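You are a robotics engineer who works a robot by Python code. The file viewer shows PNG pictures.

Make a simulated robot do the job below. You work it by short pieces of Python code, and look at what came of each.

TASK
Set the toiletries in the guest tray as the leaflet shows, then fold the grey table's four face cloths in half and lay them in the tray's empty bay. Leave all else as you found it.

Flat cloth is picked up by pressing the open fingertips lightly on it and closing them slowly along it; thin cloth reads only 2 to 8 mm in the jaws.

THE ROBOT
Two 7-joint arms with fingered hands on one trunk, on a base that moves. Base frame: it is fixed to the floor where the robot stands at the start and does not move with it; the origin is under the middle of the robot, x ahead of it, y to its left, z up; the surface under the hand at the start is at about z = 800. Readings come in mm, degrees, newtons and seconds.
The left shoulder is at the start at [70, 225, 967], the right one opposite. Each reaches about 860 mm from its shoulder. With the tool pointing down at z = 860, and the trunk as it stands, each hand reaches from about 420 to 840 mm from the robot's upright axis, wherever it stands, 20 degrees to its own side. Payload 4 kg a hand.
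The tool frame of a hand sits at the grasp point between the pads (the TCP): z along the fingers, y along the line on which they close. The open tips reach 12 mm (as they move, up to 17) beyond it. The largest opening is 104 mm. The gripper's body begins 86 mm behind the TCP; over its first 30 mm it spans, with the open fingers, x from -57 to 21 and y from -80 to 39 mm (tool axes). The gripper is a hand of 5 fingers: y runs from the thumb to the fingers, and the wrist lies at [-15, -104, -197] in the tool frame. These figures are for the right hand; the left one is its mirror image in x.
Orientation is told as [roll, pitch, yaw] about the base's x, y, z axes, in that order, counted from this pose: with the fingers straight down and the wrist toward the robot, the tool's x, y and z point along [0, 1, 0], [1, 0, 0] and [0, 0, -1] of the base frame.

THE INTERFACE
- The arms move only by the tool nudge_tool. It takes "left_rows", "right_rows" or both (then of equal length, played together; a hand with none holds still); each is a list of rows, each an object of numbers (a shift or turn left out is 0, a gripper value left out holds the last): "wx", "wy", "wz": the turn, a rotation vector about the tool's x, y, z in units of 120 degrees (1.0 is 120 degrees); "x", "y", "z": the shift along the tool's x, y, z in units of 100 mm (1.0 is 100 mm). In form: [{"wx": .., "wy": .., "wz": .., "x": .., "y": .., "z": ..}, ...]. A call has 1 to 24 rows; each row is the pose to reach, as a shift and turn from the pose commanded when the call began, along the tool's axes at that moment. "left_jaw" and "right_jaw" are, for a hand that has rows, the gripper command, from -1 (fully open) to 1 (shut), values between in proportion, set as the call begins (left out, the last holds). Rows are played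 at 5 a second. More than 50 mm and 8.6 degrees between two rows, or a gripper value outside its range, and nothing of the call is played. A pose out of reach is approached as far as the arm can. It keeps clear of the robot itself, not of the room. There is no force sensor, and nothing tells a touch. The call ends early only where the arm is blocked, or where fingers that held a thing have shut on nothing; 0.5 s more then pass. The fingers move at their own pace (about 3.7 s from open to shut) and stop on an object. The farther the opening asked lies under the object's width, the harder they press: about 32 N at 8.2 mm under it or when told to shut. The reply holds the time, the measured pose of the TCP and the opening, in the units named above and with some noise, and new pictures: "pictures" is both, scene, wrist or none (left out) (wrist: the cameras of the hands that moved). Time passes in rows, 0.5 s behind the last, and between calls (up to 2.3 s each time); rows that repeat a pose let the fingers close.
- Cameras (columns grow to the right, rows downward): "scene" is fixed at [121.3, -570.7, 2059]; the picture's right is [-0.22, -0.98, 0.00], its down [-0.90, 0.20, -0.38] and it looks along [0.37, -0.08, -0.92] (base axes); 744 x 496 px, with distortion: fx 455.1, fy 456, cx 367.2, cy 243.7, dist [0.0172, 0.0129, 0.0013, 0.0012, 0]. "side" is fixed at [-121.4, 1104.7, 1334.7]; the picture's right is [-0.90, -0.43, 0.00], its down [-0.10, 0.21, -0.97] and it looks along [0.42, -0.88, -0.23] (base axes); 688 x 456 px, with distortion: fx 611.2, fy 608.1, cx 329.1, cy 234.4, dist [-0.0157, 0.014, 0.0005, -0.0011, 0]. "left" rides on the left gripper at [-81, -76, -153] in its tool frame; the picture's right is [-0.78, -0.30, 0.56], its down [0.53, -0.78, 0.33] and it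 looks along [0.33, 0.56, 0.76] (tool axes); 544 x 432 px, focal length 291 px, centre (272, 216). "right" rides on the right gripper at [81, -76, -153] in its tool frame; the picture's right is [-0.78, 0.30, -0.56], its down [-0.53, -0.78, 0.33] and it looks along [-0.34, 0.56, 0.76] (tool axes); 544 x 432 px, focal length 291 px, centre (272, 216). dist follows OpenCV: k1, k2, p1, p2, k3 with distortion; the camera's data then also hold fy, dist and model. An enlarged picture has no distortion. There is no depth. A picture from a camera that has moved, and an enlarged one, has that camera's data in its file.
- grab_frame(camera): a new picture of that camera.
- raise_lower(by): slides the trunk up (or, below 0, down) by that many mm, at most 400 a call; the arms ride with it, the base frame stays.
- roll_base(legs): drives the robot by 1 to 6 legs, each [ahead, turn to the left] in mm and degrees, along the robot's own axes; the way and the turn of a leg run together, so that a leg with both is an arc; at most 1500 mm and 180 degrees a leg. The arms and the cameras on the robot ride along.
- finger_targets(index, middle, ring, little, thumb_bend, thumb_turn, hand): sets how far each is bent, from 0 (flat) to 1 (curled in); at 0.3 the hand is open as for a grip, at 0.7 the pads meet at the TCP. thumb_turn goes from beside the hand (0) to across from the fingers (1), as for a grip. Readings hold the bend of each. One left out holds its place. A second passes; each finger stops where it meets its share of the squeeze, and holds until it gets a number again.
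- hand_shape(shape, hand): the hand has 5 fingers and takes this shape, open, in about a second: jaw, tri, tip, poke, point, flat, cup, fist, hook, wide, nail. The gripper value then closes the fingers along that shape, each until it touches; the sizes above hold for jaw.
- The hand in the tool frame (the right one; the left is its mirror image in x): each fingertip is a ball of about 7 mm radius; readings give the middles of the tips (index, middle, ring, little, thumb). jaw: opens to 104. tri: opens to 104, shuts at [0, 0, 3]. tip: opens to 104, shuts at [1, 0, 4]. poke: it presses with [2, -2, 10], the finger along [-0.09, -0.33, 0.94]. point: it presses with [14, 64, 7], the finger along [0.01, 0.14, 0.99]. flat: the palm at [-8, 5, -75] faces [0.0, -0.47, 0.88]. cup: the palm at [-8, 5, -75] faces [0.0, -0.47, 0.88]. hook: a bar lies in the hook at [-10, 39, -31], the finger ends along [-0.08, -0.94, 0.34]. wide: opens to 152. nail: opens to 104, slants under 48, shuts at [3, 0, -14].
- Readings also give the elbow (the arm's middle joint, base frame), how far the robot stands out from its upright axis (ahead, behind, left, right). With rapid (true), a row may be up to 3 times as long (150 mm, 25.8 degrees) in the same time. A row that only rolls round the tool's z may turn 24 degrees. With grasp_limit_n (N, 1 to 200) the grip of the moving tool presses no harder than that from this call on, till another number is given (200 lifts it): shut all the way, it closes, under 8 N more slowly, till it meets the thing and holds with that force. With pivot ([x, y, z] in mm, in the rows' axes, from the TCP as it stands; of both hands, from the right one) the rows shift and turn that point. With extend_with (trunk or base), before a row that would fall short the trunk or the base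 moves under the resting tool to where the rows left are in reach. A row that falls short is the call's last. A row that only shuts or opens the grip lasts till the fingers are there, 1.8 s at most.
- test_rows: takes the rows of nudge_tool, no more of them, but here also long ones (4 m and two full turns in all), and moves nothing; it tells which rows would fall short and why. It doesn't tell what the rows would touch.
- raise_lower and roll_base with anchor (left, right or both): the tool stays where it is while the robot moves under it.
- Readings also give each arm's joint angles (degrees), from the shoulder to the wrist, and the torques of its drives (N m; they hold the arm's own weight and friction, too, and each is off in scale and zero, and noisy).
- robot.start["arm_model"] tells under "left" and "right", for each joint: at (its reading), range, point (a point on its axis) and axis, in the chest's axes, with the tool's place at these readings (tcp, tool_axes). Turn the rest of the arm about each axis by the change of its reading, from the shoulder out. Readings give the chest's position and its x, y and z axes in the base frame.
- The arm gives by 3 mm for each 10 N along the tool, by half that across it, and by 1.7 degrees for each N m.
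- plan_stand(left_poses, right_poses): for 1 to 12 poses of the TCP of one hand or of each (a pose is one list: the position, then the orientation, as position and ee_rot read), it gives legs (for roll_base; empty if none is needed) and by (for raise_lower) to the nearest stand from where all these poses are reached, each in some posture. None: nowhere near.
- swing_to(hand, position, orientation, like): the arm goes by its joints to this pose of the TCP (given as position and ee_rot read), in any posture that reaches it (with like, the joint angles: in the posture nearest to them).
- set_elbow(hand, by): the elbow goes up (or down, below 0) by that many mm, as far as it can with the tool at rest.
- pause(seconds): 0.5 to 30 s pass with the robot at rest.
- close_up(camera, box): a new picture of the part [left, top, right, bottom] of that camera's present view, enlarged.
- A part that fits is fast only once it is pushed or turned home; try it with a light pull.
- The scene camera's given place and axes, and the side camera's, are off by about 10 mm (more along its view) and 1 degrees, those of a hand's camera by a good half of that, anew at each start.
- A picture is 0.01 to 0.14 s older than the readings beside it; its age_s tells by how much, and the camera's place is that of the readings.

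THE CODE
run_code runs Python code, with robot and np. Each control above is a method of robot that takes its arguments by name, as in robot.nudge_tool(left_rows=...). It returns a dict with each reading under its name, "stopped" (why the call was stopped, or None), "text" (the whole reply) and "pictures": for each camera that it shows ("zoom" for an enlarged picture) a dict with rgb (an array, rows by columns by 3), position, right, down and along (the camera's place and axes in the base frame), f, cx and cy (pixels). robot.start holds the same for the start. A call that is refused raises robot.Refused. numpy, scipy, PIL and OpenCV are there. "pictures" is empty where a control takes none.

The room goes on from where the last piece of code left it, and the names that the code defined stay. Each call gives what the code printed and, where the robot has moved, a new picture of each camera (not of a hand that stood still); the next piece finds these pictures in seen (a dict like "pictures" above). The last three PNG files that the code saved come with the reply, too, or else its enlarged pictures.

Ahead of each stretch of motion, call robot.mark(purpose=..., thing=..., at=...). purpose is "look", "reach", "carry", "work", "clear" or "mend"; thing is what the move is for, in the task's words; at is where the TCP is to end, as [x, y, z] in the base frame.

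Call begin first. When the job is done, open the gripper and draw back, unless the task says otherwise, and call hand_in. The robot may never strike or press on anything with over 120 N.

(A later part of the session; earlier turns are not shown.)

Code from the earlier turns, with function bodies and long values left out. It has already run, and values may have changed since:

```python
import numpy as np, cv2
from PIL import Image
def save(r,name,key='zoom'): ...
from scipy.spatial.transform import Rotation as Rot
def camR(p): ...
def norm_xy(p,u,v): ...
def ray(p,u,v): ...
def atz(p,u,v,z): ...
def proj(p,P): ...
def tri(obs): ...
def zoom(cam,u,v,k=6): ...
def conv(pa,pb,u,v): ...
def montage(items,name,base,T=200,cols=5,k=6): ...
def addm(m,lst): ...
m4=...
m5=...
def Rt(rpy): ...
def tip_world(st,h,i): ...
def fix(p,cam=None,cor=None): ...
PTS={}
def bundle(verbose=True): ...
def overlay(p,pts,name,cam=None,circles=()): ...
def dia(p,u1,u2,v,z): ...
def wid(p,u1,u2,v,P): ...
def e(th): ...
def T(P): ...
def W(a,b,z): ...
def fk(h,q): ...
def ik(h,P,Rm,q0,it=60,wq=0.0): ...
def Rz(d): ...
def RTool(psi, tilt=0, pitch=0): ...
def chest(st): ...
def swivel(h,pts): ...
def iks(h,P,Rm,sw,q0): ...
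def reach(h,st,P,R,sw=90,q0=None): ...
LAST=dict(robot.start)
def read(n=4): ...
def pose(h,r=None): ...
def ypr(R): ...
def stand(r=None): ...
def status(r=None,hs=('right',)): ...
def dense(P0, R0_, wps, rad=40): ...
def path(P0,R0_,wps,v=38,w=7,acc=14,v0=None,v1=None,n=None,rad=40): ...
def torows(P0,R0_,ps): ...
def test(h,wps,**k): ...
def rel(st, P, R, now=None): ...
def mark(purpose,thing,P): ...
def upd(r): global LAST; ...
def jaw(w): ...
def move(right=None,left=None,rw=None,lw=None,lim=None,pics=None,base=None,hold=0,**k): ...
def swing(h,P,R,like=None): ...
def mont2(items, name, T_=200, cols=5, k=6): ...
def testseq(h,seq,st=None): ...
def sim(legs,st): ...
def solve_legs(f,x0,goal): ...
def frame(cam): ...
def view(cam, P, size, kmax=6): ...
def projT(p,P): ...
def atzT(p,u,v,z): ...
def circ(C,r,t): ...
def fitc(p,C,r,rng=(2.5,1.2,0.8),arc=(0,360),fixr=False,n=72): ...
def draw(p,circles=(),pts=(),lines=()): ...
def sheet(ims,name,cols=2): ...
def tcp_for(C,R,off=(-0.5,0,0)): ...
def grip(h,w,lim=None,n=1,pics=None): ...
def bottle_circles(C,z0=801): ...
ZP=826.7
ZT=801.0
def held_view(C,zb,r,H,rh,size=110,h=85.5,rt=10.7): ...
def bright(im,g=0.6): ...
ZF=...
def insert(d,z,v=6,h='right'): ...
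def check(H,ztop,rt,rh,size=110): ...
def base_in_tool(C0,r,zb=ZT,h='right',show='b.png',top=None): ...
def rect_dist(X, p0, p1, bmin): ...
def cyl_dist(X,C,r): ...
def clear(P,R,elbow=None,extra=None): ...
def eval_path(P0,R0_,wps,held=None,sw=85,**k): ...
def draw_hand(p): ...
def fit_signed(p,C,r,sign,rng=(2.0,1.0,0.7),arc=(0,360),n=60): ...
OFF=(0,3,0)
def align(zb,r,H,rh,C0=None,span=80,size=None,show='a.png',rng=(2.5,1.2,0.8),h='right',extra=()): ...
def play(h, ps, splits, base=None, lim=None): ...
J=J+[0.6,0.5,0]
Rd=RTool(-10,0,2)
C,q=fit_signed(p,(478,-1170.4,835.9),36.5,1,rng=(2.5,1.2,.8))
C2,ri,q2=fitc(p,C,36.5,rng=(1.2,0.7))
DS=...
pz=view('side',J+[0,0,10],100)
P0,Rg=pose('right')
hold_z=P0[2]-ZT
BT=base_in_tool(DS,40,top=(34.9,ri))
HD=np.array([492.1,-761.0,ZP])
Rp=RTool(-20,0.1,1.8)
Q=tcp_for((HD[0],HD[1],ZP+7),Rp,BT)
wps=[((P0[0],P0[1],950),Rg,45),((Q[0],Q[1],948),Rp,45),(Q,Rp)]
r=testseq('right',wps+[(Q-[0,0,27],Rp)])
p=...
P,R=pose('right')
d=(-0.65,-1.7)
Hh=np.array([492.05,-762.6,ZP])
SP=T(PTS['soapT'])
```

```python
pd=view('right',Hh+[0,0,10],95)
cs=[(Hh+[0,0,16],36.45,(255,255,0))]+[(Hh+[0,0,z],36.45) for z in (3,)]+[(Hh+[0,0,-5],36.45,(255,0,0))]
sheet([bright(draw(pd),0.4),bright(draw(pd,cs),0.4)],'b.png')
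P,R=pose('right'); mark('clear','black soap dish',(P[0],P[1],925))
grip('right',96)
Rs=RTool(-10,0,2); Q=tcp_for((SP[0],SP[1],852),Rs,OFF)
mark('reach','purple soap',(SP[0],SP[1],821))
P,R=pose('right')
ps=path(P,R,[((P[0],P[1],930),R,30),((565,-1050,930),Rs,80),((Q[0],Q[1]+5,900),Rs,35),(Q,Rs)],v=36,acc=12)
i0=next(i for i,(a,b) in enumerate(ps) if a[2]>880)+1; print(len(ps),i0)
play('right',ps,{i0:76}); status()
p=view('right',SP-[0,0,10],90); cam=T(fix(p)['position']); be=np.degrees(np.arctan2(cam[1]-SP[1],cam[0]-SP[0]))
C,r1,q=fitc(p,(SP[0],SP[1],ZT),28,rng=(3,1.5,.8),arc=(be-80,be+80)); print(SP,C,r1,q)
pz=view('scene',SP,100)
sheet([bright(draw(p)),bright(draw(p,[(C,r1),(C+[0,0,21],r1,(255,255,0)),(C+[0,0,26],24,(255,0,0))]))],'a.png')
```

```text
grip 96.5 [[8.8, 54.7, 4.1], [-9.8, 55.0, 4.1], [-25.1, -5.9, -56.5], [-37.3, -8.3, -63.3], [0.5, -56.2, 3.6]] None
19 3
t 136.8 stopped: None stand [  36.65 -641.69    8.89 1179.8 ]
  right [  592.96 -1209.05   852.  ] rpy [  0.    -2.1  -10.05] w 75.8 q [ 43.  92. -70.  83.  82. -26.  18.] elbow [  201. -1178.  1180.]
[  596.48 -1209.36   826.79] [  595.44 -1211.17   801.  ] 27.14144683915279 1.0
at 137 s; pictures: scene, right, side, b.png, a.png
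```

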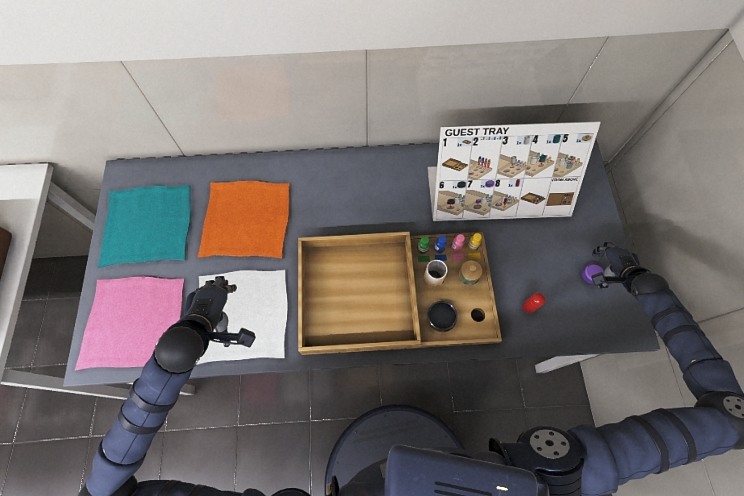

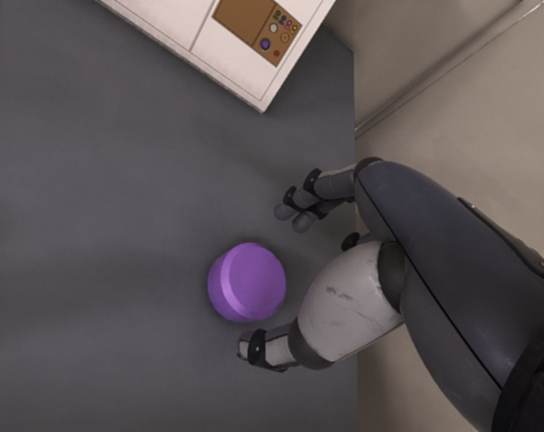

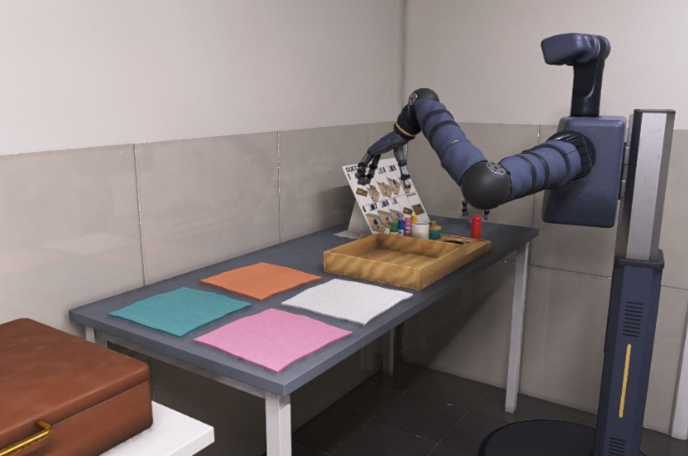

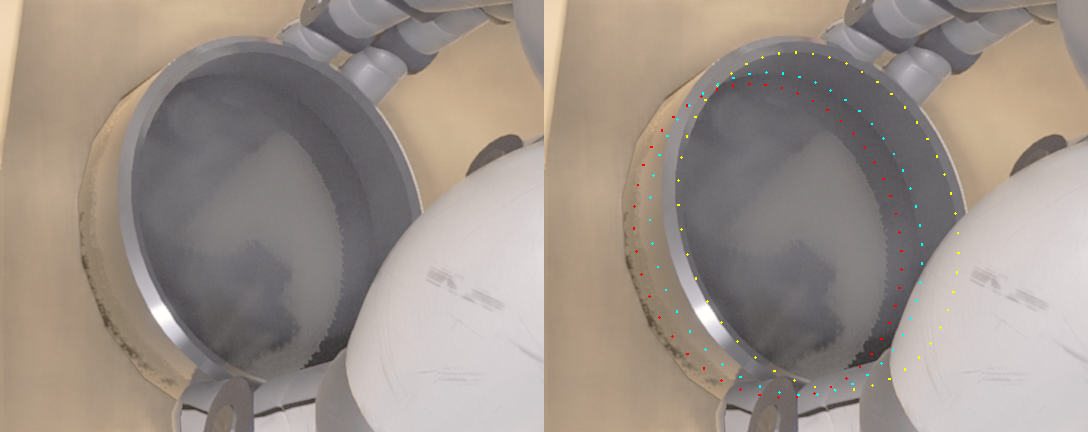

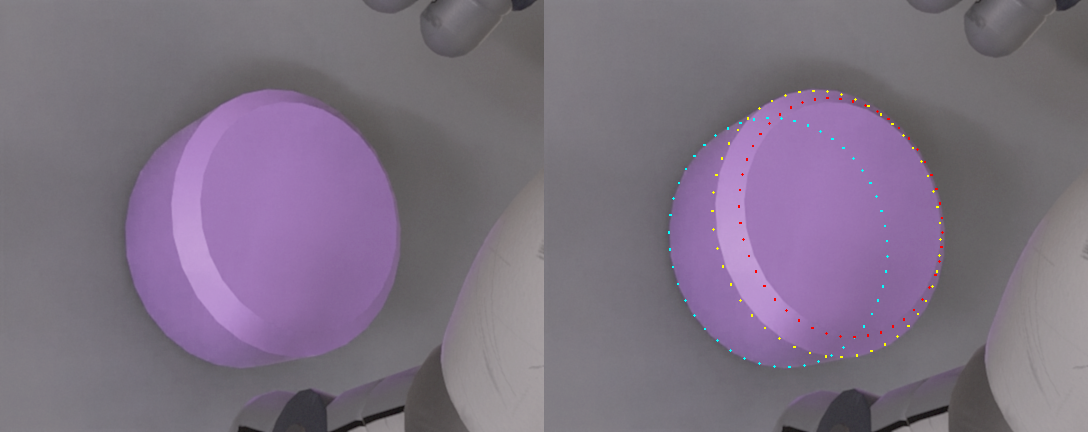

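```python
SP=C+[0,0,26]
move(right=[(tcp_for((SP[0],SP[1],822.5),Rs,OFF),Rs)],v=12,acc=6,v1=2)
grip('right',0,lim=11); status()
P0,Rg=pose('right'); hold_z=P0[2]-ZT
BT=base_in_tool(SP,27.1,top=(22.5,27.1))
if 40<LAST['right_width']<56:
    Rp=RTool(-15,0,2); Q=tcp_for((Hh[0],Hh[1],848),Rp,BT)
    mark('carry','purple soap',(Q[0],Q[1],853))
    move(right=[((P0[0],P0[1],925),Rg,50),((520,-900,940),Rp,60),((Q[0],Q[1]-5,915),Rp,30),(Q,Rp)],v=34,acc=9); status()
    P,R=pose('right'); X=P+R@BT
    p=view('right',X,110); cam=T(fix(p)['position']); be=np.degrees(np.arctan2(cam[1]-X[1],cam[0]-X[0]))
    Cb,_,qb=fitc(p,X,27.1,rng=(2.5,1.2,.8),arc=(be-75,be+75),fixr=True); Cd,qd=fit_signed(p,(Hh[0],Hh[1],842),36.45,1,arc=(be-80,be+70)); print(Cb,qb,Cd,qd)
    sheet([bright(draw(p,[(Cb,27.1),(Cd,36.45,(255,255,0))])),draw(view('side',X,100)).crop((144,10,576,442))],'a.png')
```

```text
grip 46.3 [[9.1, 29.3, 4.7], [-9.4, 29.2, 3.7], [-25.0, -6.9, -61.6], [-35.8, -8.5, -65.8], [0.6, -32.7, 3.5]] None
t 140.3 stopped: None stand [  36.74 -641.57    8.89 1179.8 ]
  right [  593.04 -1210.76   822.9 ] rpy [  0.    -2.1  -10.05] w 46.3 q [ 41.  90. -71.  80.  82. -22.  18.] elbow [  211. -1175.  1168.]
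base [  594.71 -1210.91   801.  ] 0.82 in tool [ 0.14  0.87 21.95]
t 144.7 stopped: None stand [  36.88 -641.25    8.89 1179.5 ]
  right [ 490.09 -762.18  870.1 ] rpy [  0.    -2.   -14.85] w 45.9 q [  53.   49.  -77.  135.   24. -104.   98.] elbow [  362. -1058.  1044.]
[ 491.76 -762.38  848.2 ] 0.8611111111111112 [ 491.91 -762.8   842.  ] 0.65
at 145 s; pictures: scene, right, side, b.png, a.png
```

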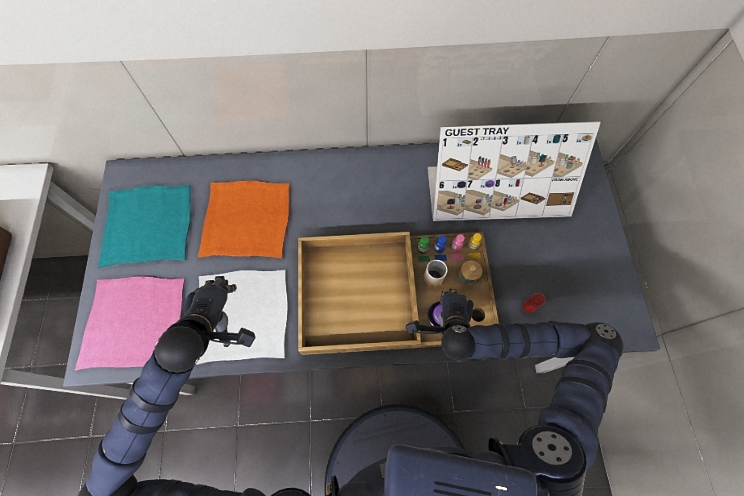

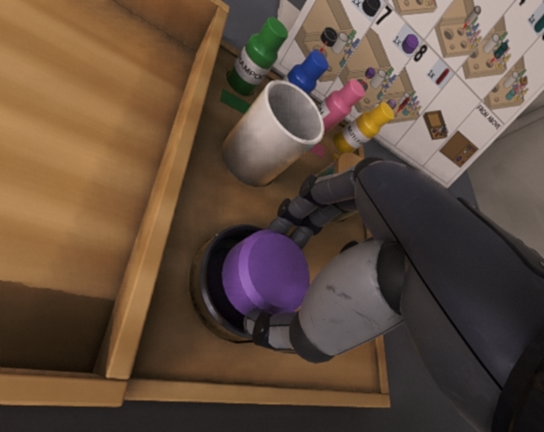

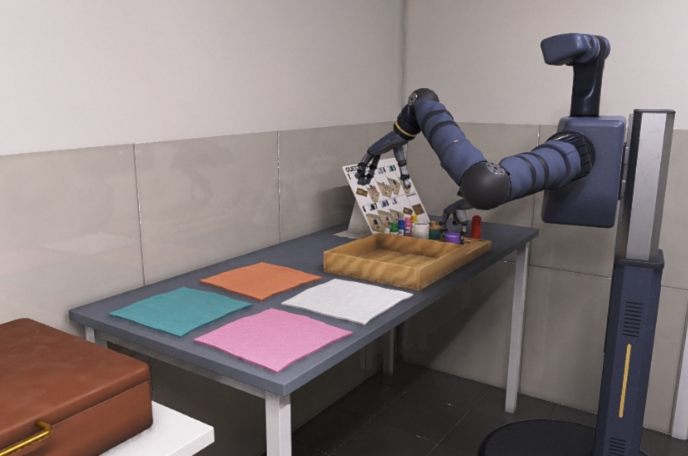

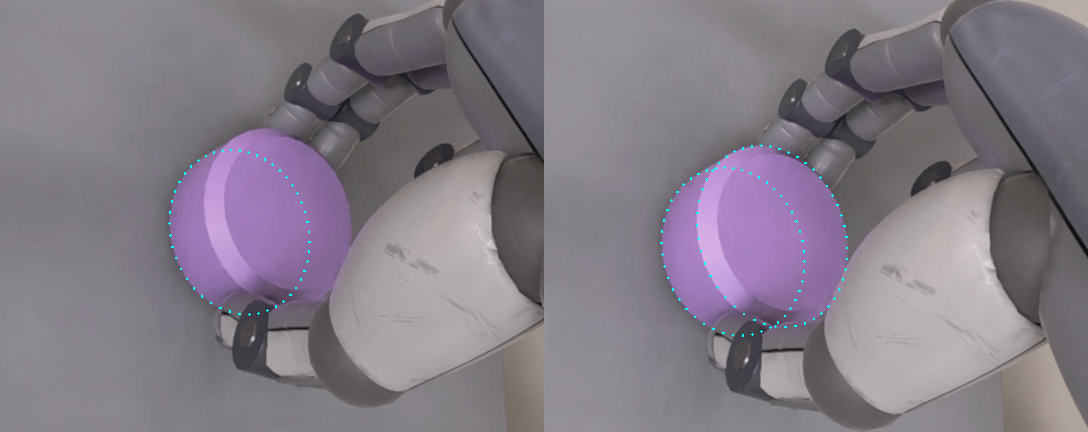

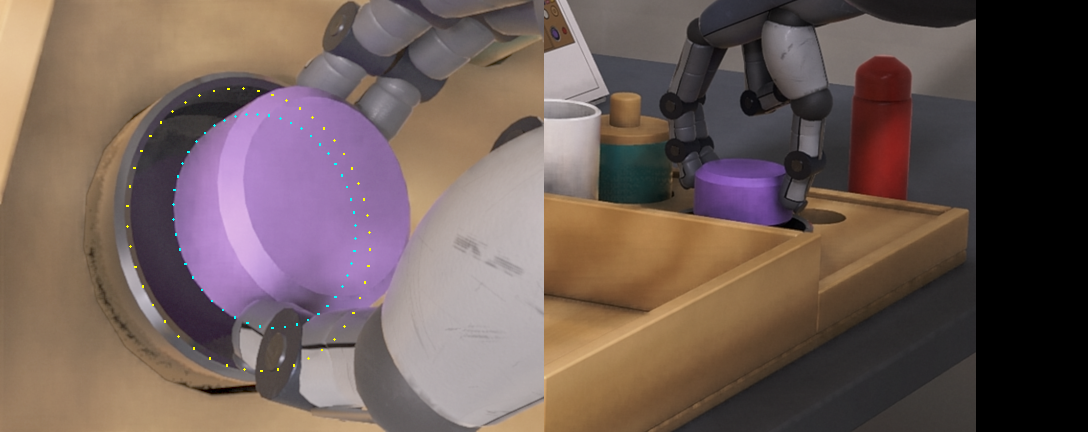

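```python
P,R=pose('right')
move(right=[((P[0]+0.1,P[1]-0.3,853.0),R)],v=6,acc=4,v0=2,v1=2); status()
RD=T(tri([(fix(m4[11]),306,493),(fix(m5[6]),305,279)])[0]); print(RD)
P,R=pose('right'); mark('clear','purple soap',(P[0],P[1],900))
grip('right',66)
Rr=RTool(0,0,2); Q=tcp_for((RD[0],RD[1],915),Rr,OFF)
wps=[((P[0],P[1],915),R,30),((Q[0],Q[1]+20,938),Rr,20),(Q,Rr)]
r=testseq('right',wps+[(Q-[0,0,55],Rr)])
if 'every row' in r['text']:
    mark('reach','red stick',(RD[0],RD[1],861))
    P,R=pose('right'); ps=path(P,R,wps,v=32,acc=12)
    i0=next(i for i,(a,b) in enumerate(ps) if a[2]>880)+1
    play('right',ps,{i0:54}); status()
    p=view('right',(RD[0],RD[1],840),120); cam=T(fix(p)['position']); be=np.degrees(np.arctan2(cam[1]-RD[1],cam[0]-RD[0]))
    C,r1,q=fitc(p,(RD[0],RD[1],ZT),18,rng=(3,1.5,.8),arc=(be-80,be+80)); print(C,r1,q)
    sheet([bright(draw(p,[(C,r1),(C+[0,0,66],r1,(255,255,0)),(C+[0,0,91],8,(0,255,0))])),draw(view('scene',(492,-800,840),150)).crop((150,30,594,462))],'a.png')
```

```text
t 145.8 stopped: None stand [  35.77 -641.23    8.89 1179.7 ]
  right [ 490.29 -761.54  856.7 ] rpy [  0.3   -1.9  -14.85] w 45.7 q [  51.   49.  -78.  133.   22. -102.   99.] elbow [  358. -1059.  1039.]
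[  512.26 -1011.5    892.36]
grip 70.2 [[9.1, 40.6, 4.7], [-8.9, 39.9, 4.7], [-24.8, -7.1, -56.0], [-36.1, -8.0, -63.1], [0.3, -42.8, 3.2]] None
every row is in reach
STOPPED stopped in row 2 (right hand): the held thing left the tool; the commanded pose is now the measured one
t 148.2 stopped: stopped in row 2 (right hand): the held thing left the tool; the commanded pose is now the measured one stand [  36.8  -641.36    8.89 1179.5 ]
  right [ 490.6  -762.19  886.4 ] rpy [  0.1   -2.   -14.85] w 67.7 q [  54.   49.  -74.  136.   26. -106.   97.] elbow [  365. -1057.  1047.]
[  513.4  -1014.97   801.  ] 19.22322359525679 0.5
at 148 s; pictures: scene, right, side, a.png
```

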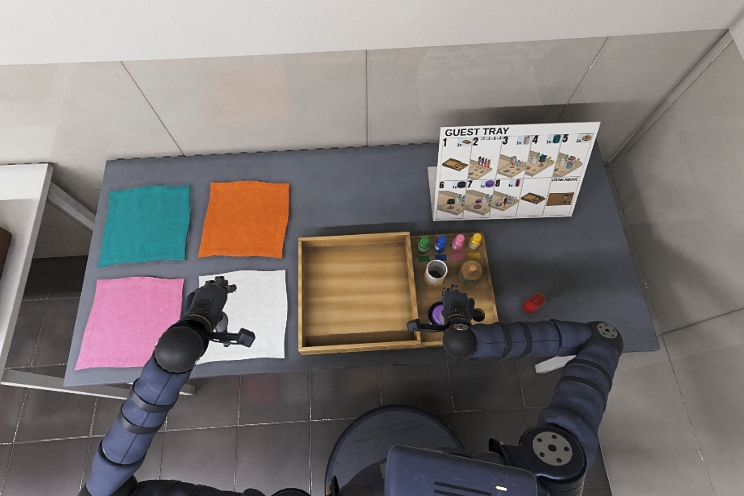

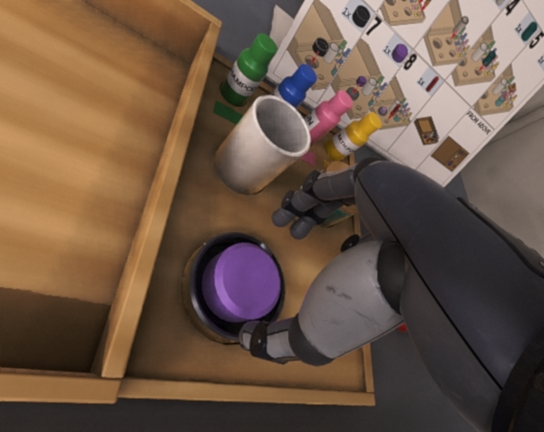

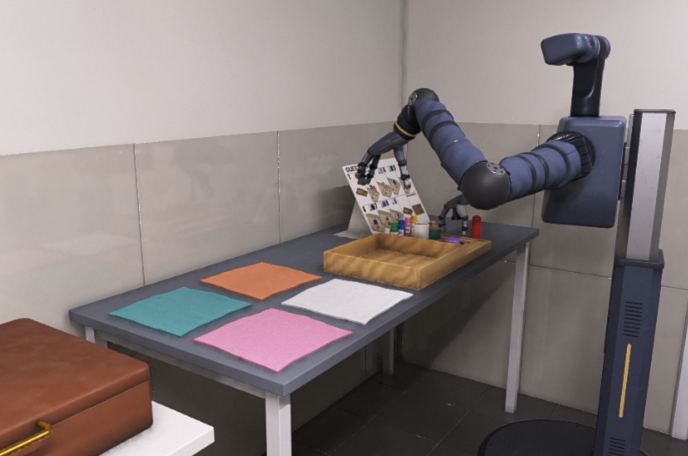

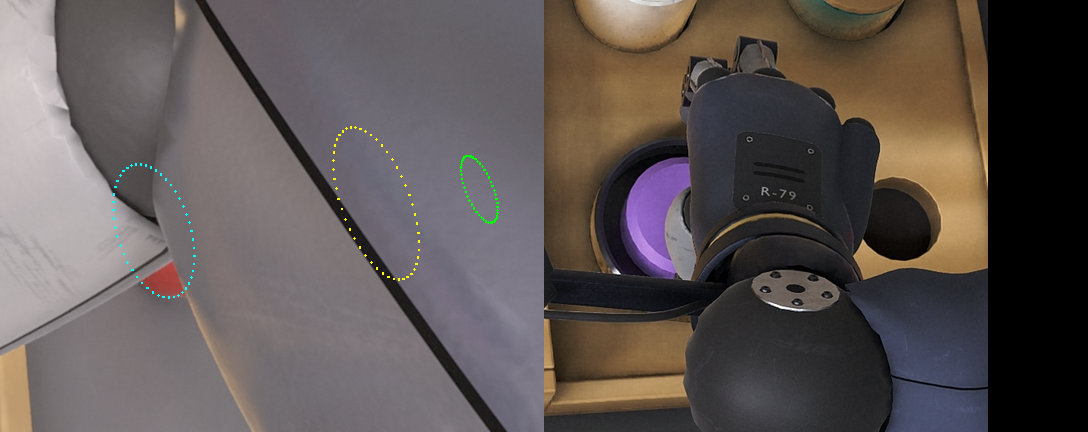

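```python
P,R=pose('right')
move(right=[((P[0],P[1],920),R,25),((Q[0],Q[1]+20,938),Rr,20),(Q,Rr)],rw=54,v=32,acc=12); status()
p=view('right',(RD[0],RD[1],840),120); cam=T(fix(p)['position']); be=np.degrees(np.arctan2(cam[1]-RD[1],cam[0]-RD[0]))
C,r1,q=fitc(p,(RD[0],RD[1],ZT),18,rng=(3,1.5,.8),arc=(be-80,be+80)); print(C,r1,q)
sheet([bright(draw(p,[(C,r1),(C+[0,0,66],r1,(255,255,0)),(C+[0,0,91],8,(0,255,0))])),draw(view('scene',(492,-800,840),150)).crop((150,30,594,462))],'a.png')
```

```text
t 150.9 stopped: None stand [  36.84 -641.56    8.89 1178.9 ]
  right [  508.79 -1011.59   914.6 ] rpy [ 0.   -1.7  -0.25] w 54.4 q [ 49. 103. -70. 128.  50. -42.  57.] elbow [  153. -1181.  1221.]
[  512.93 -1013.8    801.  ] 17.914708726957517 1.0
at 151 s; pictures: scene, right, side, a.png
```

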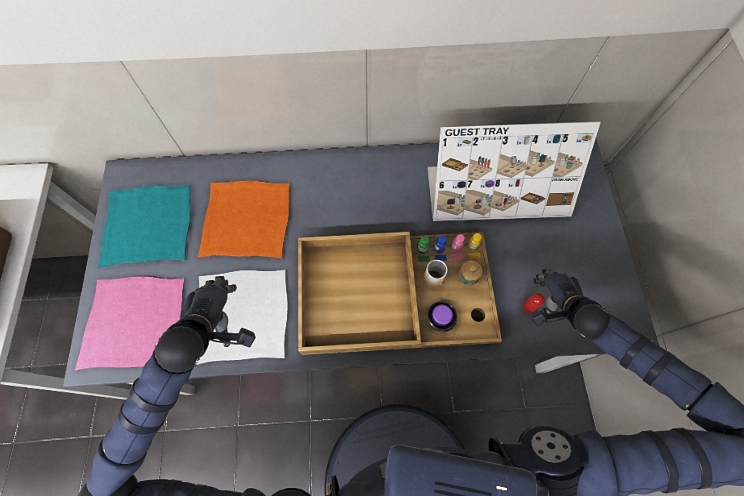

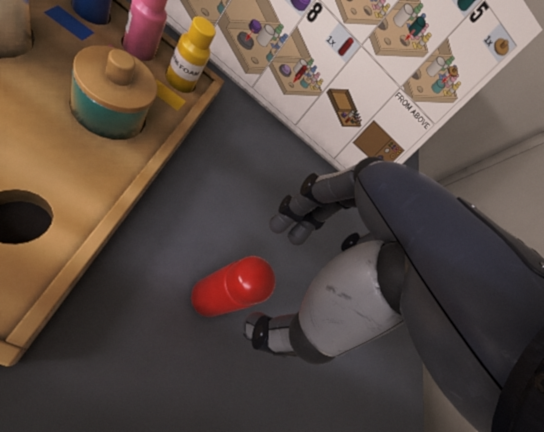

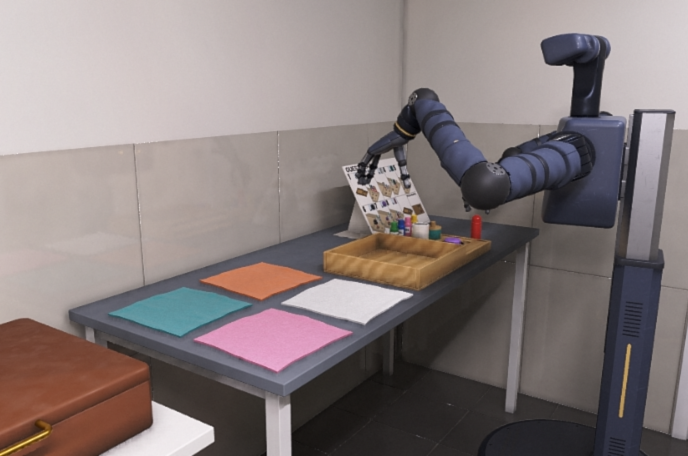

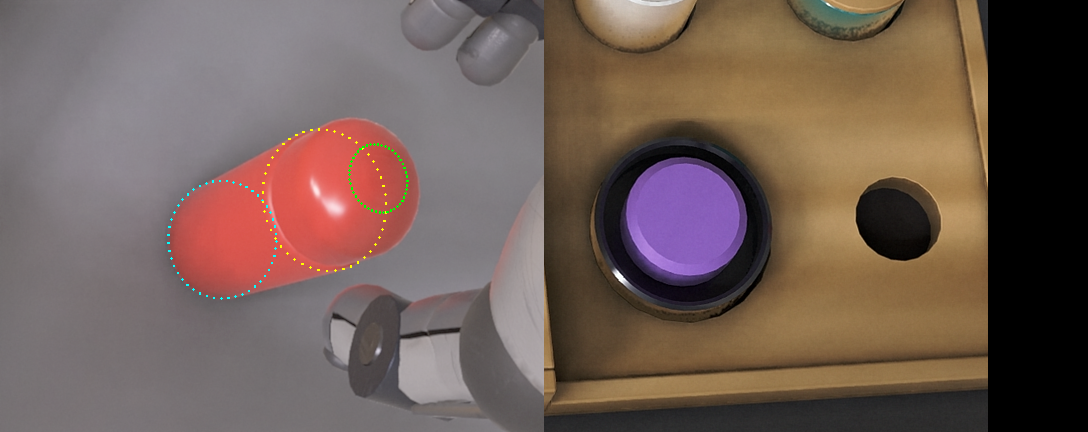

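```python
RD=C.copy(); HR=np.array([492.6,-862.0,ZP])
ph=view('right',HR,80); Cx,rx,qx=fitc(ph,HR,19.3,rng=(3,1.5,.8)); print('hred',Cx,rx,qx)
rh=rx if 18.8<rx<19.8 else 19.25
move(right=[(tcp_for((RD[0],RD[1],861),Rr,OFF),Rr)],v=16,acc=8)
grip('right',0,lim=11); status()
P0,Rg=pose('right'); hold_z=P0[2]-ZT
BT=base_in_tool(RD,17.9,top=(66,17.9))
Rp=RTool(0,0,2); Q=tcp_for((HR[0],HR[1]-0.5,ZP+7),Rp,BT)
wps=[((P0[0],P0[1],917),Rg,22),((Q[0],Q[1],914),Rp,16),(Q,Rp)]
r=testseq('right',wps+[(Q-[0,0,27],Rp),(Q+[0,0,40],Rp)])
if 'every row' in r['text'] and 22<LAST['right_width']<38:
    mark('carry','red stick',(Q[0],Q[1],ZF+hold_z))
    move(right=wps,v=28,acc=9); status()
    P,R=pose('right'); X=P+R@BT
    d,Cb,Ch,p=align(X[2],17.9,HR,rh,C0=X,rng=(3,1.5,.8))
```

```text
hred [ 492.79 -861.27  826.7 ] 19.353569649143722 0.6388888888888888
grip 28.3 [[9.0, 21.4, 4.2], [-9.3, 19.4, 4.0], [-24.3, -6.8, -60.8], [-35.4, -7.6, -67.2], [0.4, -23.4, 2.8]] None
t 154.1 stopped: None stand [  36.84 -641.56    8.89 1178.9 ]
  right [  510.36 -1013.66   861.  ] rpy [ 0.   -2.3   0.25] w 28.3 q [ 46.  99. -77. 124.  36. -36.  66.] elbow [  172. -1181.  1204.]
base [  512.62 -1014.04   801.  ] 1.0 in tool [-0.38 -0.15 60.04]
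every row is in reach
t 156.6 stopped: None stand [  36.84 -641.56    8.89 1178.7 ]
  right [ 490.81 -862.12  894.2 ] rpy [ 0.   -1.9   0.25] w 28.3 q [ 51.  79. -71. 140.  32. -72.  78.] elbow [  257. -1159.  1132.]
bottom [ 492.38 -863.36  834.19] 1.0 free r 17.88 [ 492.36 -863.34  834.19] hole [ 492.61 -861.61  826.7 ] 1.0 shift [0.23 1.74]
at 157 s; pictures: scene, right, side, b.png, a.png
```

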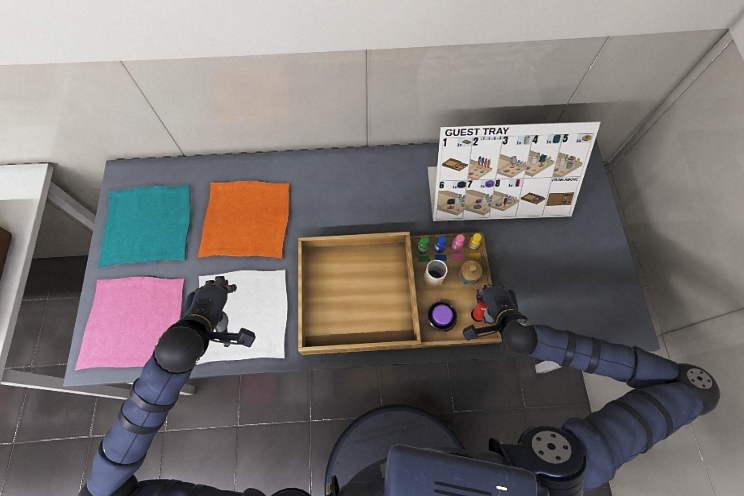

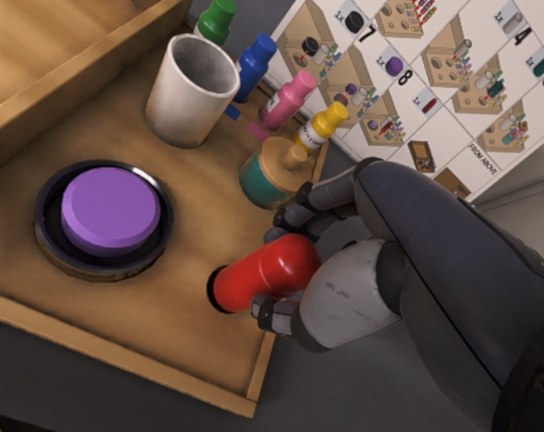

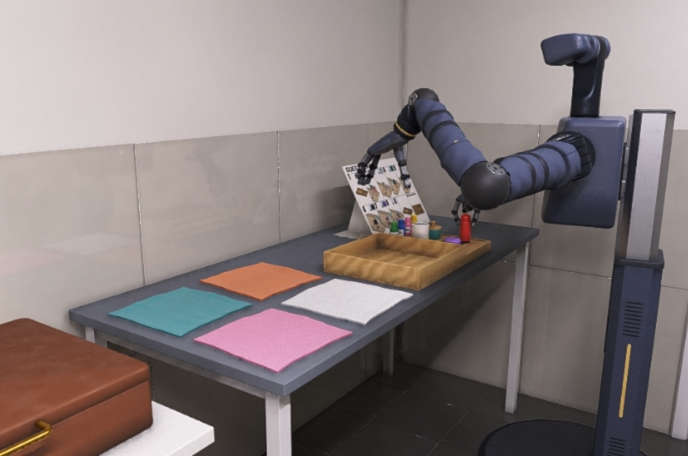

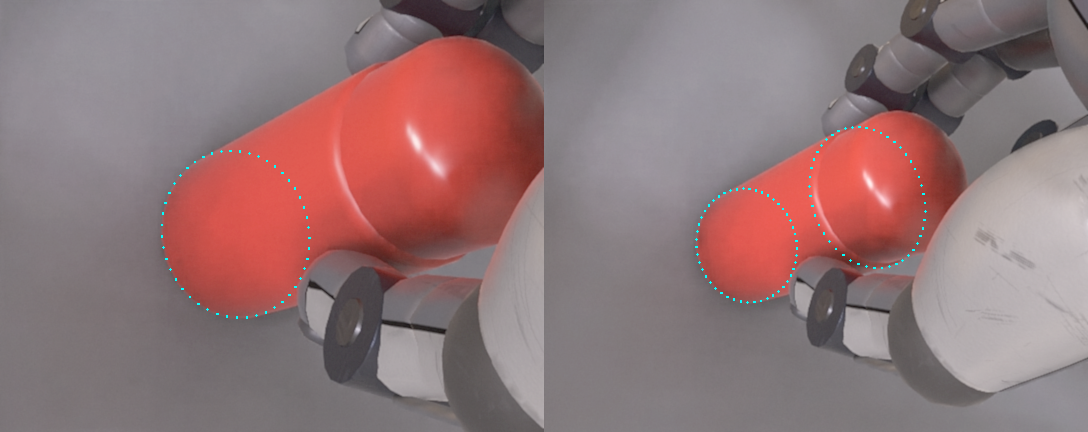

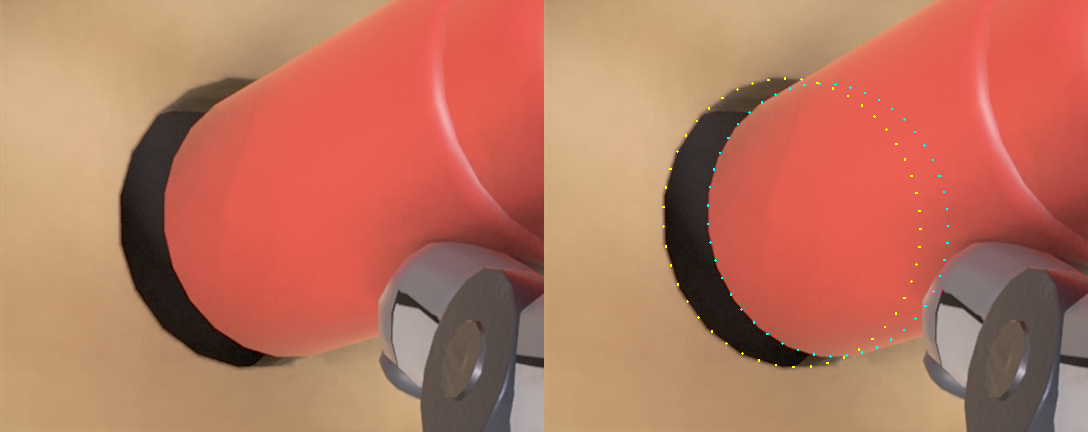

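```python
insert((0.3,1.6),ZF+hold_z-0.3)
check(Ch,ZF+67,17.9,rh)
for n in ['c1a','c1b','c1c','c1d','c2a','c2b','c2c','c2d','c3a','c3b','c3c','c3d','c4a','c4b','c4c','c4d','trFL','trNL','trFM','trNM']: print(n,T(PTS[n]))
```

```text
t 158.3 stopped: None stand [  36.31 -641.44    8.88 1178.8 ]
  right [ 491.45 -861.1   868.5 ] rpy [ 0.   -2.    0.25] w 28.4 q [ 47.  77. -73. 138.  27. -70.  80.] elbow [  259. -1156.  1122.]
c1a [956.93 226.28 805.23]
c1b [965.61 -23.18 804.24]
c1c [713.19 -29.71 804.2 ]
c1d [704.47 220.   804.63]
c2a [970.02 -87.82 806.07]
c2b [ 952.06 -336.34  804.4 ]
c2c [ 700.67 -315.55  804.93]
c2d [718.18 -67.31 804.15]
c3a [667.11 215.79 804.26]
c3b [654.21 -34.12 804.58]
c3c [402.52 -18.41 804.41]
c3d [415.4  230.98 804.85]
c4a [658.56 -76.24 804.72]
c4b [ 663.24 -325.93  804.43]
c4c [ 410.93 -327.4   805.11]
c4d [406.11 -78.15 804.13]
trFL [ 736.53 -373.65  862.87]
trNL [ 417.78 -373.74  862.73]
trFM [ 736.62 -692.59  862.82]
trNM [ 416.41 -692.26  862.83]
at 158 s; pictures: scene, right, side, a.png
```

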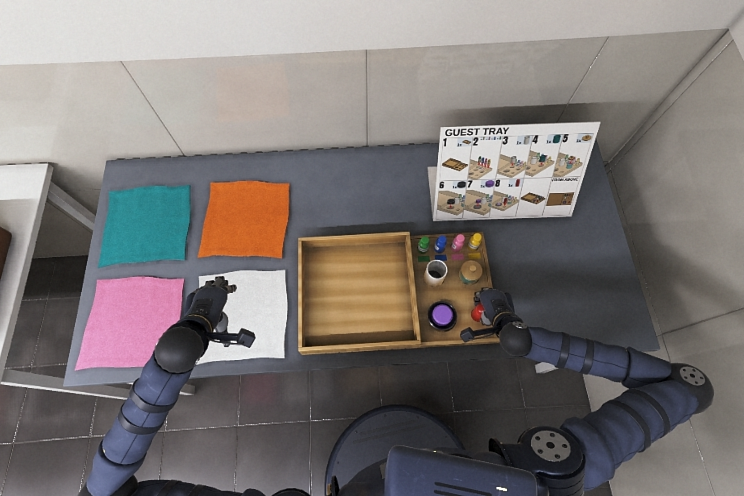

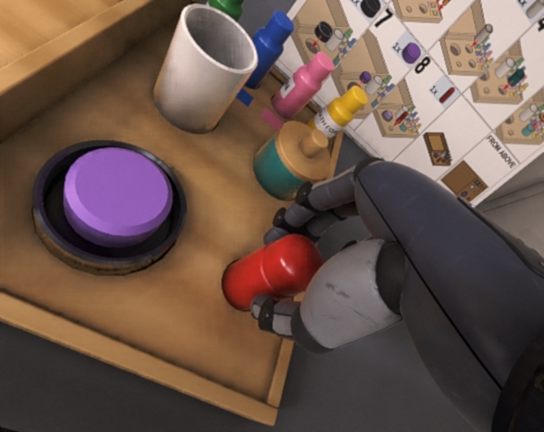

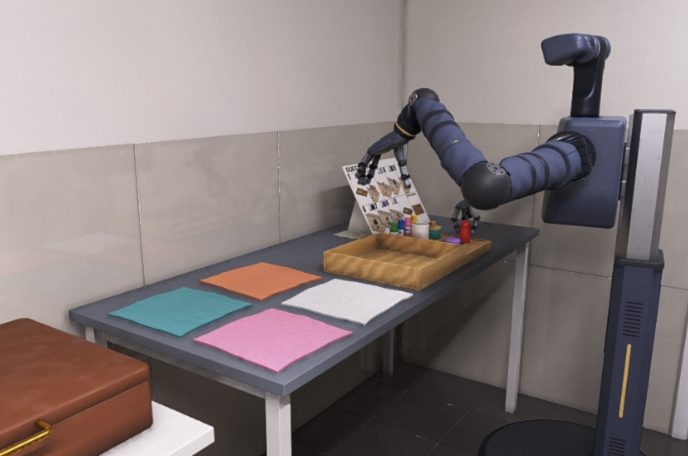

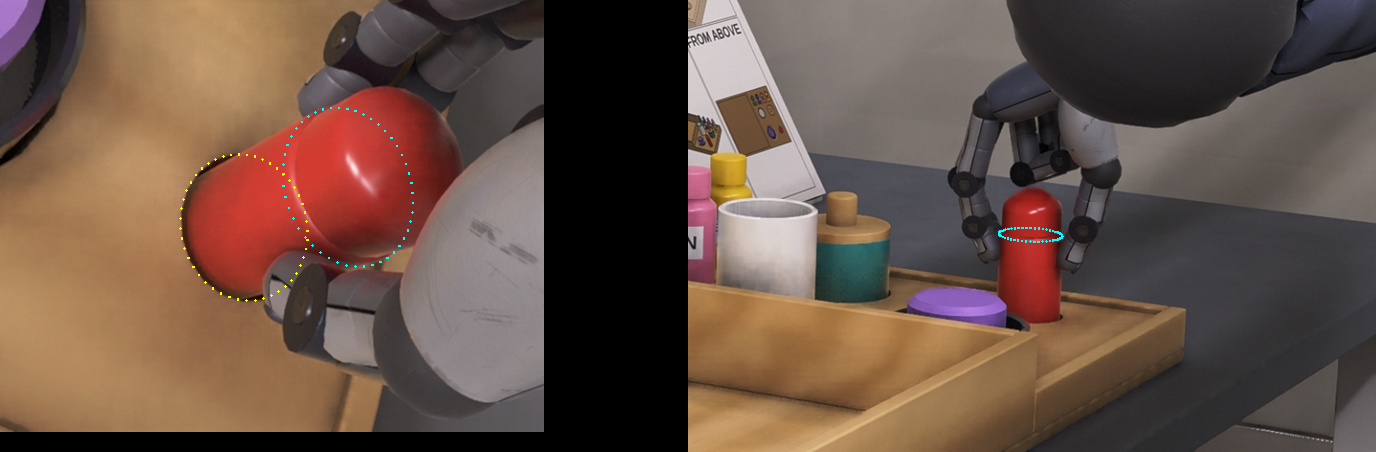

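```python
DW=np.array([-3.2,0.4,0])   # picture frame to hand frame
CL={}
for k,n in [('c1','teal'),('c2','orange'),('c3','pink'),('c4','white')]:
    A,B_,C_,D_=[T(PTS[k+s]) for s in 'abcd']; c=(A+B_+C_+D_)/4+DW
    v=(A+D_)/2-(B_+C_)/2; CL[n]=(c[:2],np.degrees(np.arctan2(v[1],v[0]))-90); print(n,c,CL[n][1],np.linalg.norm(v),np.linalg.norm((A+B_-C_-D_)/2))
BAY=np.array([577,-533])+DW[:2]
def pair(c,z,th=0,pitch=0,half=80,tilt=8,yaw=8):
    out={}; Rq=Rz(th)@Rot.from_euler('y',-pitch,degrees=True).as_matrix()
    for h,s in (('right',1),('left',-1)):
        out[h]=(np.array([c[0],c[1],z])+Rz(th)@np.array([0,-s*half,0]),Rq@RTool(s*yaw,s*tilt,0))
    return out
def testpair(items,pre=None):
    # items: (stand, pair)
    rows={}
    for h in ('left','right'):
        P,R=pose(h); ps=[(rel(st,*pp[h]) if st is not None else pp[h]) for st,pp in items]
        rows[h+'_rows']=torows(P,R,ps)
    r=robot.test_rows(**rows); t=[l for l in r['text'].split('\n') if 'fingertips at' not in l]; return ' | '.join(x[:230] for x in t)
def job(n,stp,stb,far=True):
    c,th=CL[n]; a0=712 if far else 572
    return [(stp,pair(c,900,th)),(stp,pair(c,816,th)),(stp,pair(c,985,th)),(stb,pair((a0,BAY[1]),985)),(stb,pair((a0,BAY[1]),915)),(stb,pair((a0-92,BAY[1]),830,pitch=20 if far else 0)),(stb,pair((a0-92,BAY[1]),920))]
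now=stand()
neutral=[(None,pair(now[:2]+550*e(now[2])[:2],1000,now[2],half=140))]
print(testpair(neutral+[(None,pair(now[:2]+550*e(now[2])[:2],900,now[2]))]))
for st in [(100,-370,0,1180),(140,-370,0,1180),(140,-370,0,1100)]:
    for n,far in [('white',True),('orange',True),('white',False)]:
        print(st,n,far,testpair(neutral+job(n,st,st,far)))
```

```text
teal [831.85  98.75 804.58] 1.9956870061618162 249.7355275511726 252.52339232974475
orange [ 832.03 -201.35  804.89] -4.08406966736483 249.0080577357278 252.46387885371317
pink [531.61  98.96 804.52] -2.956048610026741 249.98127585713456 252.175080518231
white [ 531.51 -201.53  804.6 ] 1.090947462763296 249.51852691965766 252.38334573206606
every row is in reach
(100, -370, 0, 1180) white True every row is in reach
(100, -370, 0, 1180) orange True every row is in reach
(100, -370, 0, 1180) white False every row is in reach
(140, -370, 0, 1180) white True every row is in reach
(140, -370, 0, 1180) orange True every row is in reach
(140, -370, 0, 1180) white False left hand would fall short: row 5 (row 5: joint 4 at its end (1 is at the shoulder); short by 334.0 mm and 1.0 degrees; another posture of the arm reaches the last pose; with extend_with the robot looks for a place from which the  | right hand would fall short: row 8 (row 8: joint 4 at its end (1 is at the shoulder); short by 76.0 mm and 0.0 degrees; the last pose is in reach with the trunk moved by 100.0 mm; with extend_with the robot looks for a place from 
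(140, -370, 0, 1100) white True every row is in reach
(140, -370, 0, 1100) orange True every row is in reach
(140, -370, 0, 1100) white False right hand would fall short: row 7, 8 (row 7: joint 4 at its end (1 is at the shoulder); short by 69.0 mm and 0.0 degrees; the last pose is in reach with the trunk moved by -150.0 mm; with extend_with the robot looks for a place f
at 158 s; pictures: scene, side
```

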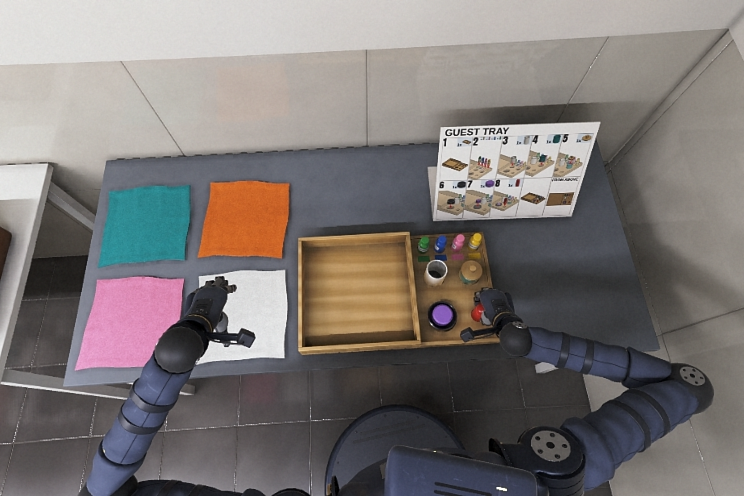

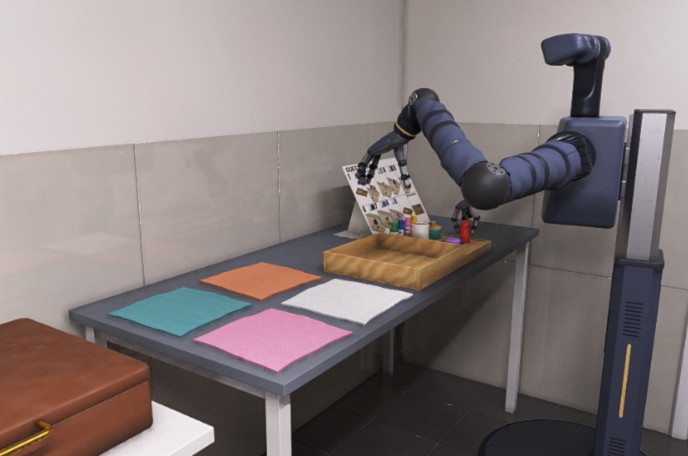

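```python
c0=now[:2]+550*e(now[2])[:2]
for half in (30,60,70): print(half,testpair(neutral+[(None,pair(c0,900,now[2],half=half))]))
def ok(s): return 'OK' if 'every row' in s else s[:140]
for ctr in [(100,-300),(120,-260),(100,-220),(140,-220)]:
    for hb in (-10,-25):
        sb=ctr+(hb,1180)
        print(ctr,'bay',hb,'far',ok(testpair(neutral+job('white',sb,sb,True)[3:])),'| near',ok(testpair(neutral+job('white',sb,sb,False)[3:])),'| white',ok(testpair(neutral+job('white',sb,sb)[:3])),'| orange',ok(testpair(neutral+job('orange',sb,sb)[:3])))
    for hp in (20,35):
        sp=ctr+(hp,1180)
        print(ctr,'pick',hp,'pink',ok(testpair(neutral+job('pink',sp,sp)[:3])),'| teal',ok(testpair(neutral+job('teal',sp,sp)[:3])))
```

```text
30 every row is in reach
60 every row is in reach
70 every row is in reach
(100, -300) bay -10 far OK | near OK | white left hand would fall short: row 4 (row 4: joint 4 at its end (1 is at the shoulder); short by 69.0 mm and 0.0 degrees; the last pose is in r | orange right hand would fall short: row 3, 4 (row 3: the arm would meet the robot's body; short by 63.0 mm and 0.0 degrees; another posture of the 
(100, -300) bay -25 far OK | near OK | white left hand would fall short: row 2, 3, 4 (row 2: joint 4 at its end (1 is at the shoulder); short by 118.0 mm and 10.0 degrees; the last pose | orange right hand would fall short: row 2, 3, 4 (row 2: the arm would meet the robot's body; short by 90.0 mm and 4.0 degrees; no clear posture rea
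(100, -300) pick 20 pink OK | teal left hand would fall short: row 2, 3, 4 (row 2: the arm is stretched; short by 66.0 mm and 4.0 degrees; no clear posture reaches the last po
(100, -300) pick 35 pink OK | teal left hand would fall short: row 2, 3, 4 (row 2: the arm is stretched; short by 122.0 mm and 10.0 degrees; no clear posture reaches the last 
(120, -260) bay -10 far OK | near OK | white left hand would fall short: row 2, 4 (row 2: joint 4 at its end (1 is at the shoulder); short by 24.0 mm and 1.0 degrees; the last pose is i | orange OK
(120, -260) bay -25 far OK | near OK | white left hand would fall short: row 2, 3, 4 (row 2: joint 4 at its end (1 is at the shoulder); short by 121.0 mm and 11.0 degrees; the last pose | orange right hand would fall short: row 2, 3, 4 (row 2: the arm is stretched; short by 49.0 mm and 2.0 degrees; no clear posture reaches the last p
(120, -260) pick 20 pink OK | teal left hand would fall short: row 2, 3, 4 (row 2: the arm is stretched; short by 35.0 mm and 2.0 degrees; no clear posture reaches the last po
(120, -260) pick 35 pink OK | teal left hand would fall short: row 2, 3, 4 (row 2: the arm is stretched; short by 91.0 mm and 8.0 degrees; no clear posture reaches the last po
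(100, -220) bay -10 far OK | near OK | white left hand would fall short: row 4 (row 4: joint 4 at its end (1 is at the shoulder); short by 43.0 mm and 0.0 degrees; the last pose is in r | orange OK
(100, -220) bay -25 far OK | near OK | white left hand would fall short: row 2, 3, 4 (row 2: joint 4 at its end (1 is at the shoulder); short by 76.0 mm and 8.0 degrees; the last pose i | orange right hand would fall short: row 2, 3, 4 (row 2: the arm is stretched; short by 50.0 mm and 2.0 degrees; no clear posture reaches the last p
(100, -220) pick 20 pink OK | teal left hand would fall short: row 2, 3, 4 (row 2: the arm is stretched; short by 39.0 mm and 2.0 degrees; no clear posture reaches the last po
(100, -220) pick 35 pink OK | teal left hand would fall short: row 2, 3, 4 (row 2: the arm is stretched; short by 99.0 mm and 9.0 degrees; no clear posture reaches the last po
(140, -220) bay -10 far OK | near OK | white left hand would fall short: row 2, 3, 4 (row 2: joint 4 at its end (1 is at the shoulder); short by 38.0 mm and 2.0 degrees; the last pose i | orange OK
(140, -220) bay -25 far OK | near OK | white left hand would fall short: row 2, 3, 4 (row 2: joint 4 at its end (1 is at the shoulder); short by 118.0 mm and 10.0 degrees; the last pose | orange right hand would fall short: row 2, 3, 4 (row 2: the arm is stretched; short by 10.0 mm and 1.0 degrees; no clear posture reaches the last p
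(140, -220) pick 20 pink OK | teal left hand would fall short: row 2, 3, 4 (row 2: the arm is stretched; short by 4.0 mm and 0.0 degrees; another posture of the arm reaches th
(140, -220) pick 35 pink OK | teal left hand would fall short: row 2, 3, 4 (row 2: the arm is stretched; short by 63.0 mm and 6.0 degrees; no clear posture reaches the last po
at 158 s; pictures: scene, side
```

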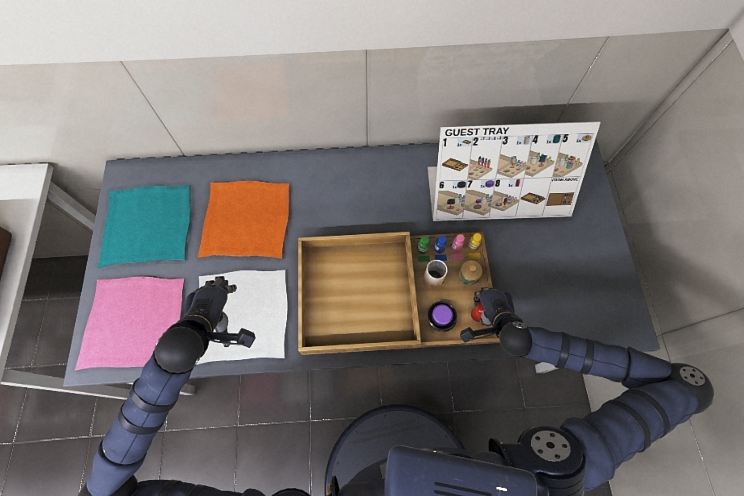

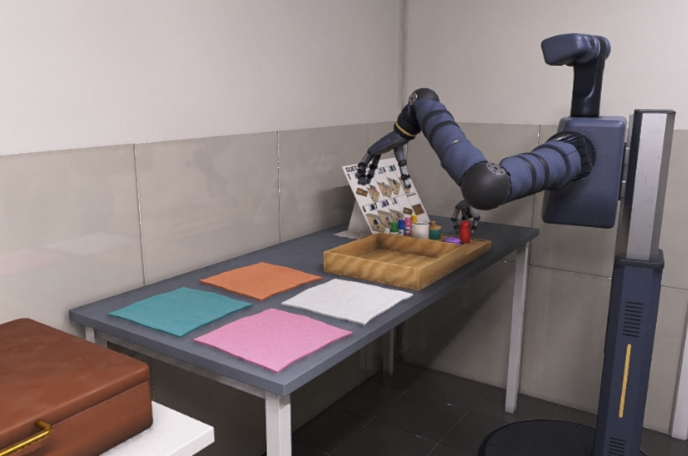

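```python
def sh(s):
    import re
    if 'every row' in s: return 'OK'
    return ';'.join(f"{a[0]}{b}:{c}" for a,b,c in re.findall(r'(left|right) hand would fall short: row (\d+).*?short by (\d+)',s))
for ctr in [(90,-210),(120,-210),(150,-210),(120,-170),(120,-250),(150,-250)]:
    for hb in (-5,0,6,12):
        sb=ctr+(hb,1180)
        print(ctr,hb,'far',sh(testpair(neutral+job('white',sb,sb,True)[3:])),'| near',sh(testpair(neutral+job('white',sb,sb,False)[3:])),*[f"| {n} "+sh(testpair(neutral+job(n,sb,sb)[:3])) for n in ('white','orange','pink','teal')])
```

```text
(90, -210) -5 far OK | near OK | white OK | orange OK | pink OK | teal r2:112
(90, -210) 0 far l2:5 | near OK | white OK | orange OK | pink OK | teal r2:81
(90, -210) 6 far l2:45 | near l3:58 | white OK | orange OK | pink OK | teal l3:47;r2:47
(90, -210) 12 far l2:88 | near l2:42 | white OK | orange l2:3 | pink OK | teal l2:17;r2:19
(120, -210) -5 far OK | near OK | white OK | orange OK | pink OK | teal r2:89
(120, -210) 0 far OK | near OK | white OK | orange OK | pink OK | teal r2:58
(120, -210) 6 far l2:31 | near l3:28 | white OK | orange OK | pink OK | teal r2:23
(120, -210) 12 far l2:73 | near l2:40 | white r2:6 | orange OK | pink OK | teal l3:11;r3:43
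(150, -210) -5 far OK | near OK | white l2:21 | orange OK | pink r3:42 | teal r2:68
(150, -210) 0 far OK | near OK | white l4:62 | orange OK | pink OK | teal r2:37
(150, -210) 6 far l2:18 | near l3:54 | white r2:11 | orange OK | pink OK | teal r3:80
(150, -210) 12 far l2:62 | near l2:40 | white r2:44 | orange OK | pink OK | teal OK
(120, -170) -5 far OK | near OK | white OK | orange OK | pink OK | teal r2:60
(120, -170) 0 far l2:28 | near l2:3 | white OK | orange OK | pink OK | teal r2:28
(120, -170) 6 far l2:70 | near l2:43 | white r4:53 | orange OK | pink OK | teal r3:56
(120, -170) 12 far l2:112 | near l2:82 | white r2:21 | orange OK | pink OK | teal OK
(120, -250) -5 far OK | near OK | white l4:69 | orange OK | pink r2:36 | teal r2:121
(120, -250) 0 far OK | near OK | white OK | orange OK | pink r2:5 | teal r2:89
(120, -250) 6 far OK | near OK | white OK | orange OK | pink OK | teal r2:53
(120, -250) 12 far l2:35 | near l4:73 | white r4:32 | orange OK | pink OK | teal l3:79;r2:21
(150, -250) -5 far OK | near OK | white l2:33 | orange OK | pink r2:42 | teal r2:103
(150, -250) 0 far OK | near OK | white l2:7 | orange OK | pink r2:11 | teal r2:69
(150, -250) 6 far OK | near OK | white r4:32 | orange OK | pink OK | teal r2:32
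(150, -250) 12 far l2:21 | near l4:100 | white r2:20 | orange OK | pink OK | teal r3:68
at 158 s; pictures: scene, side
```

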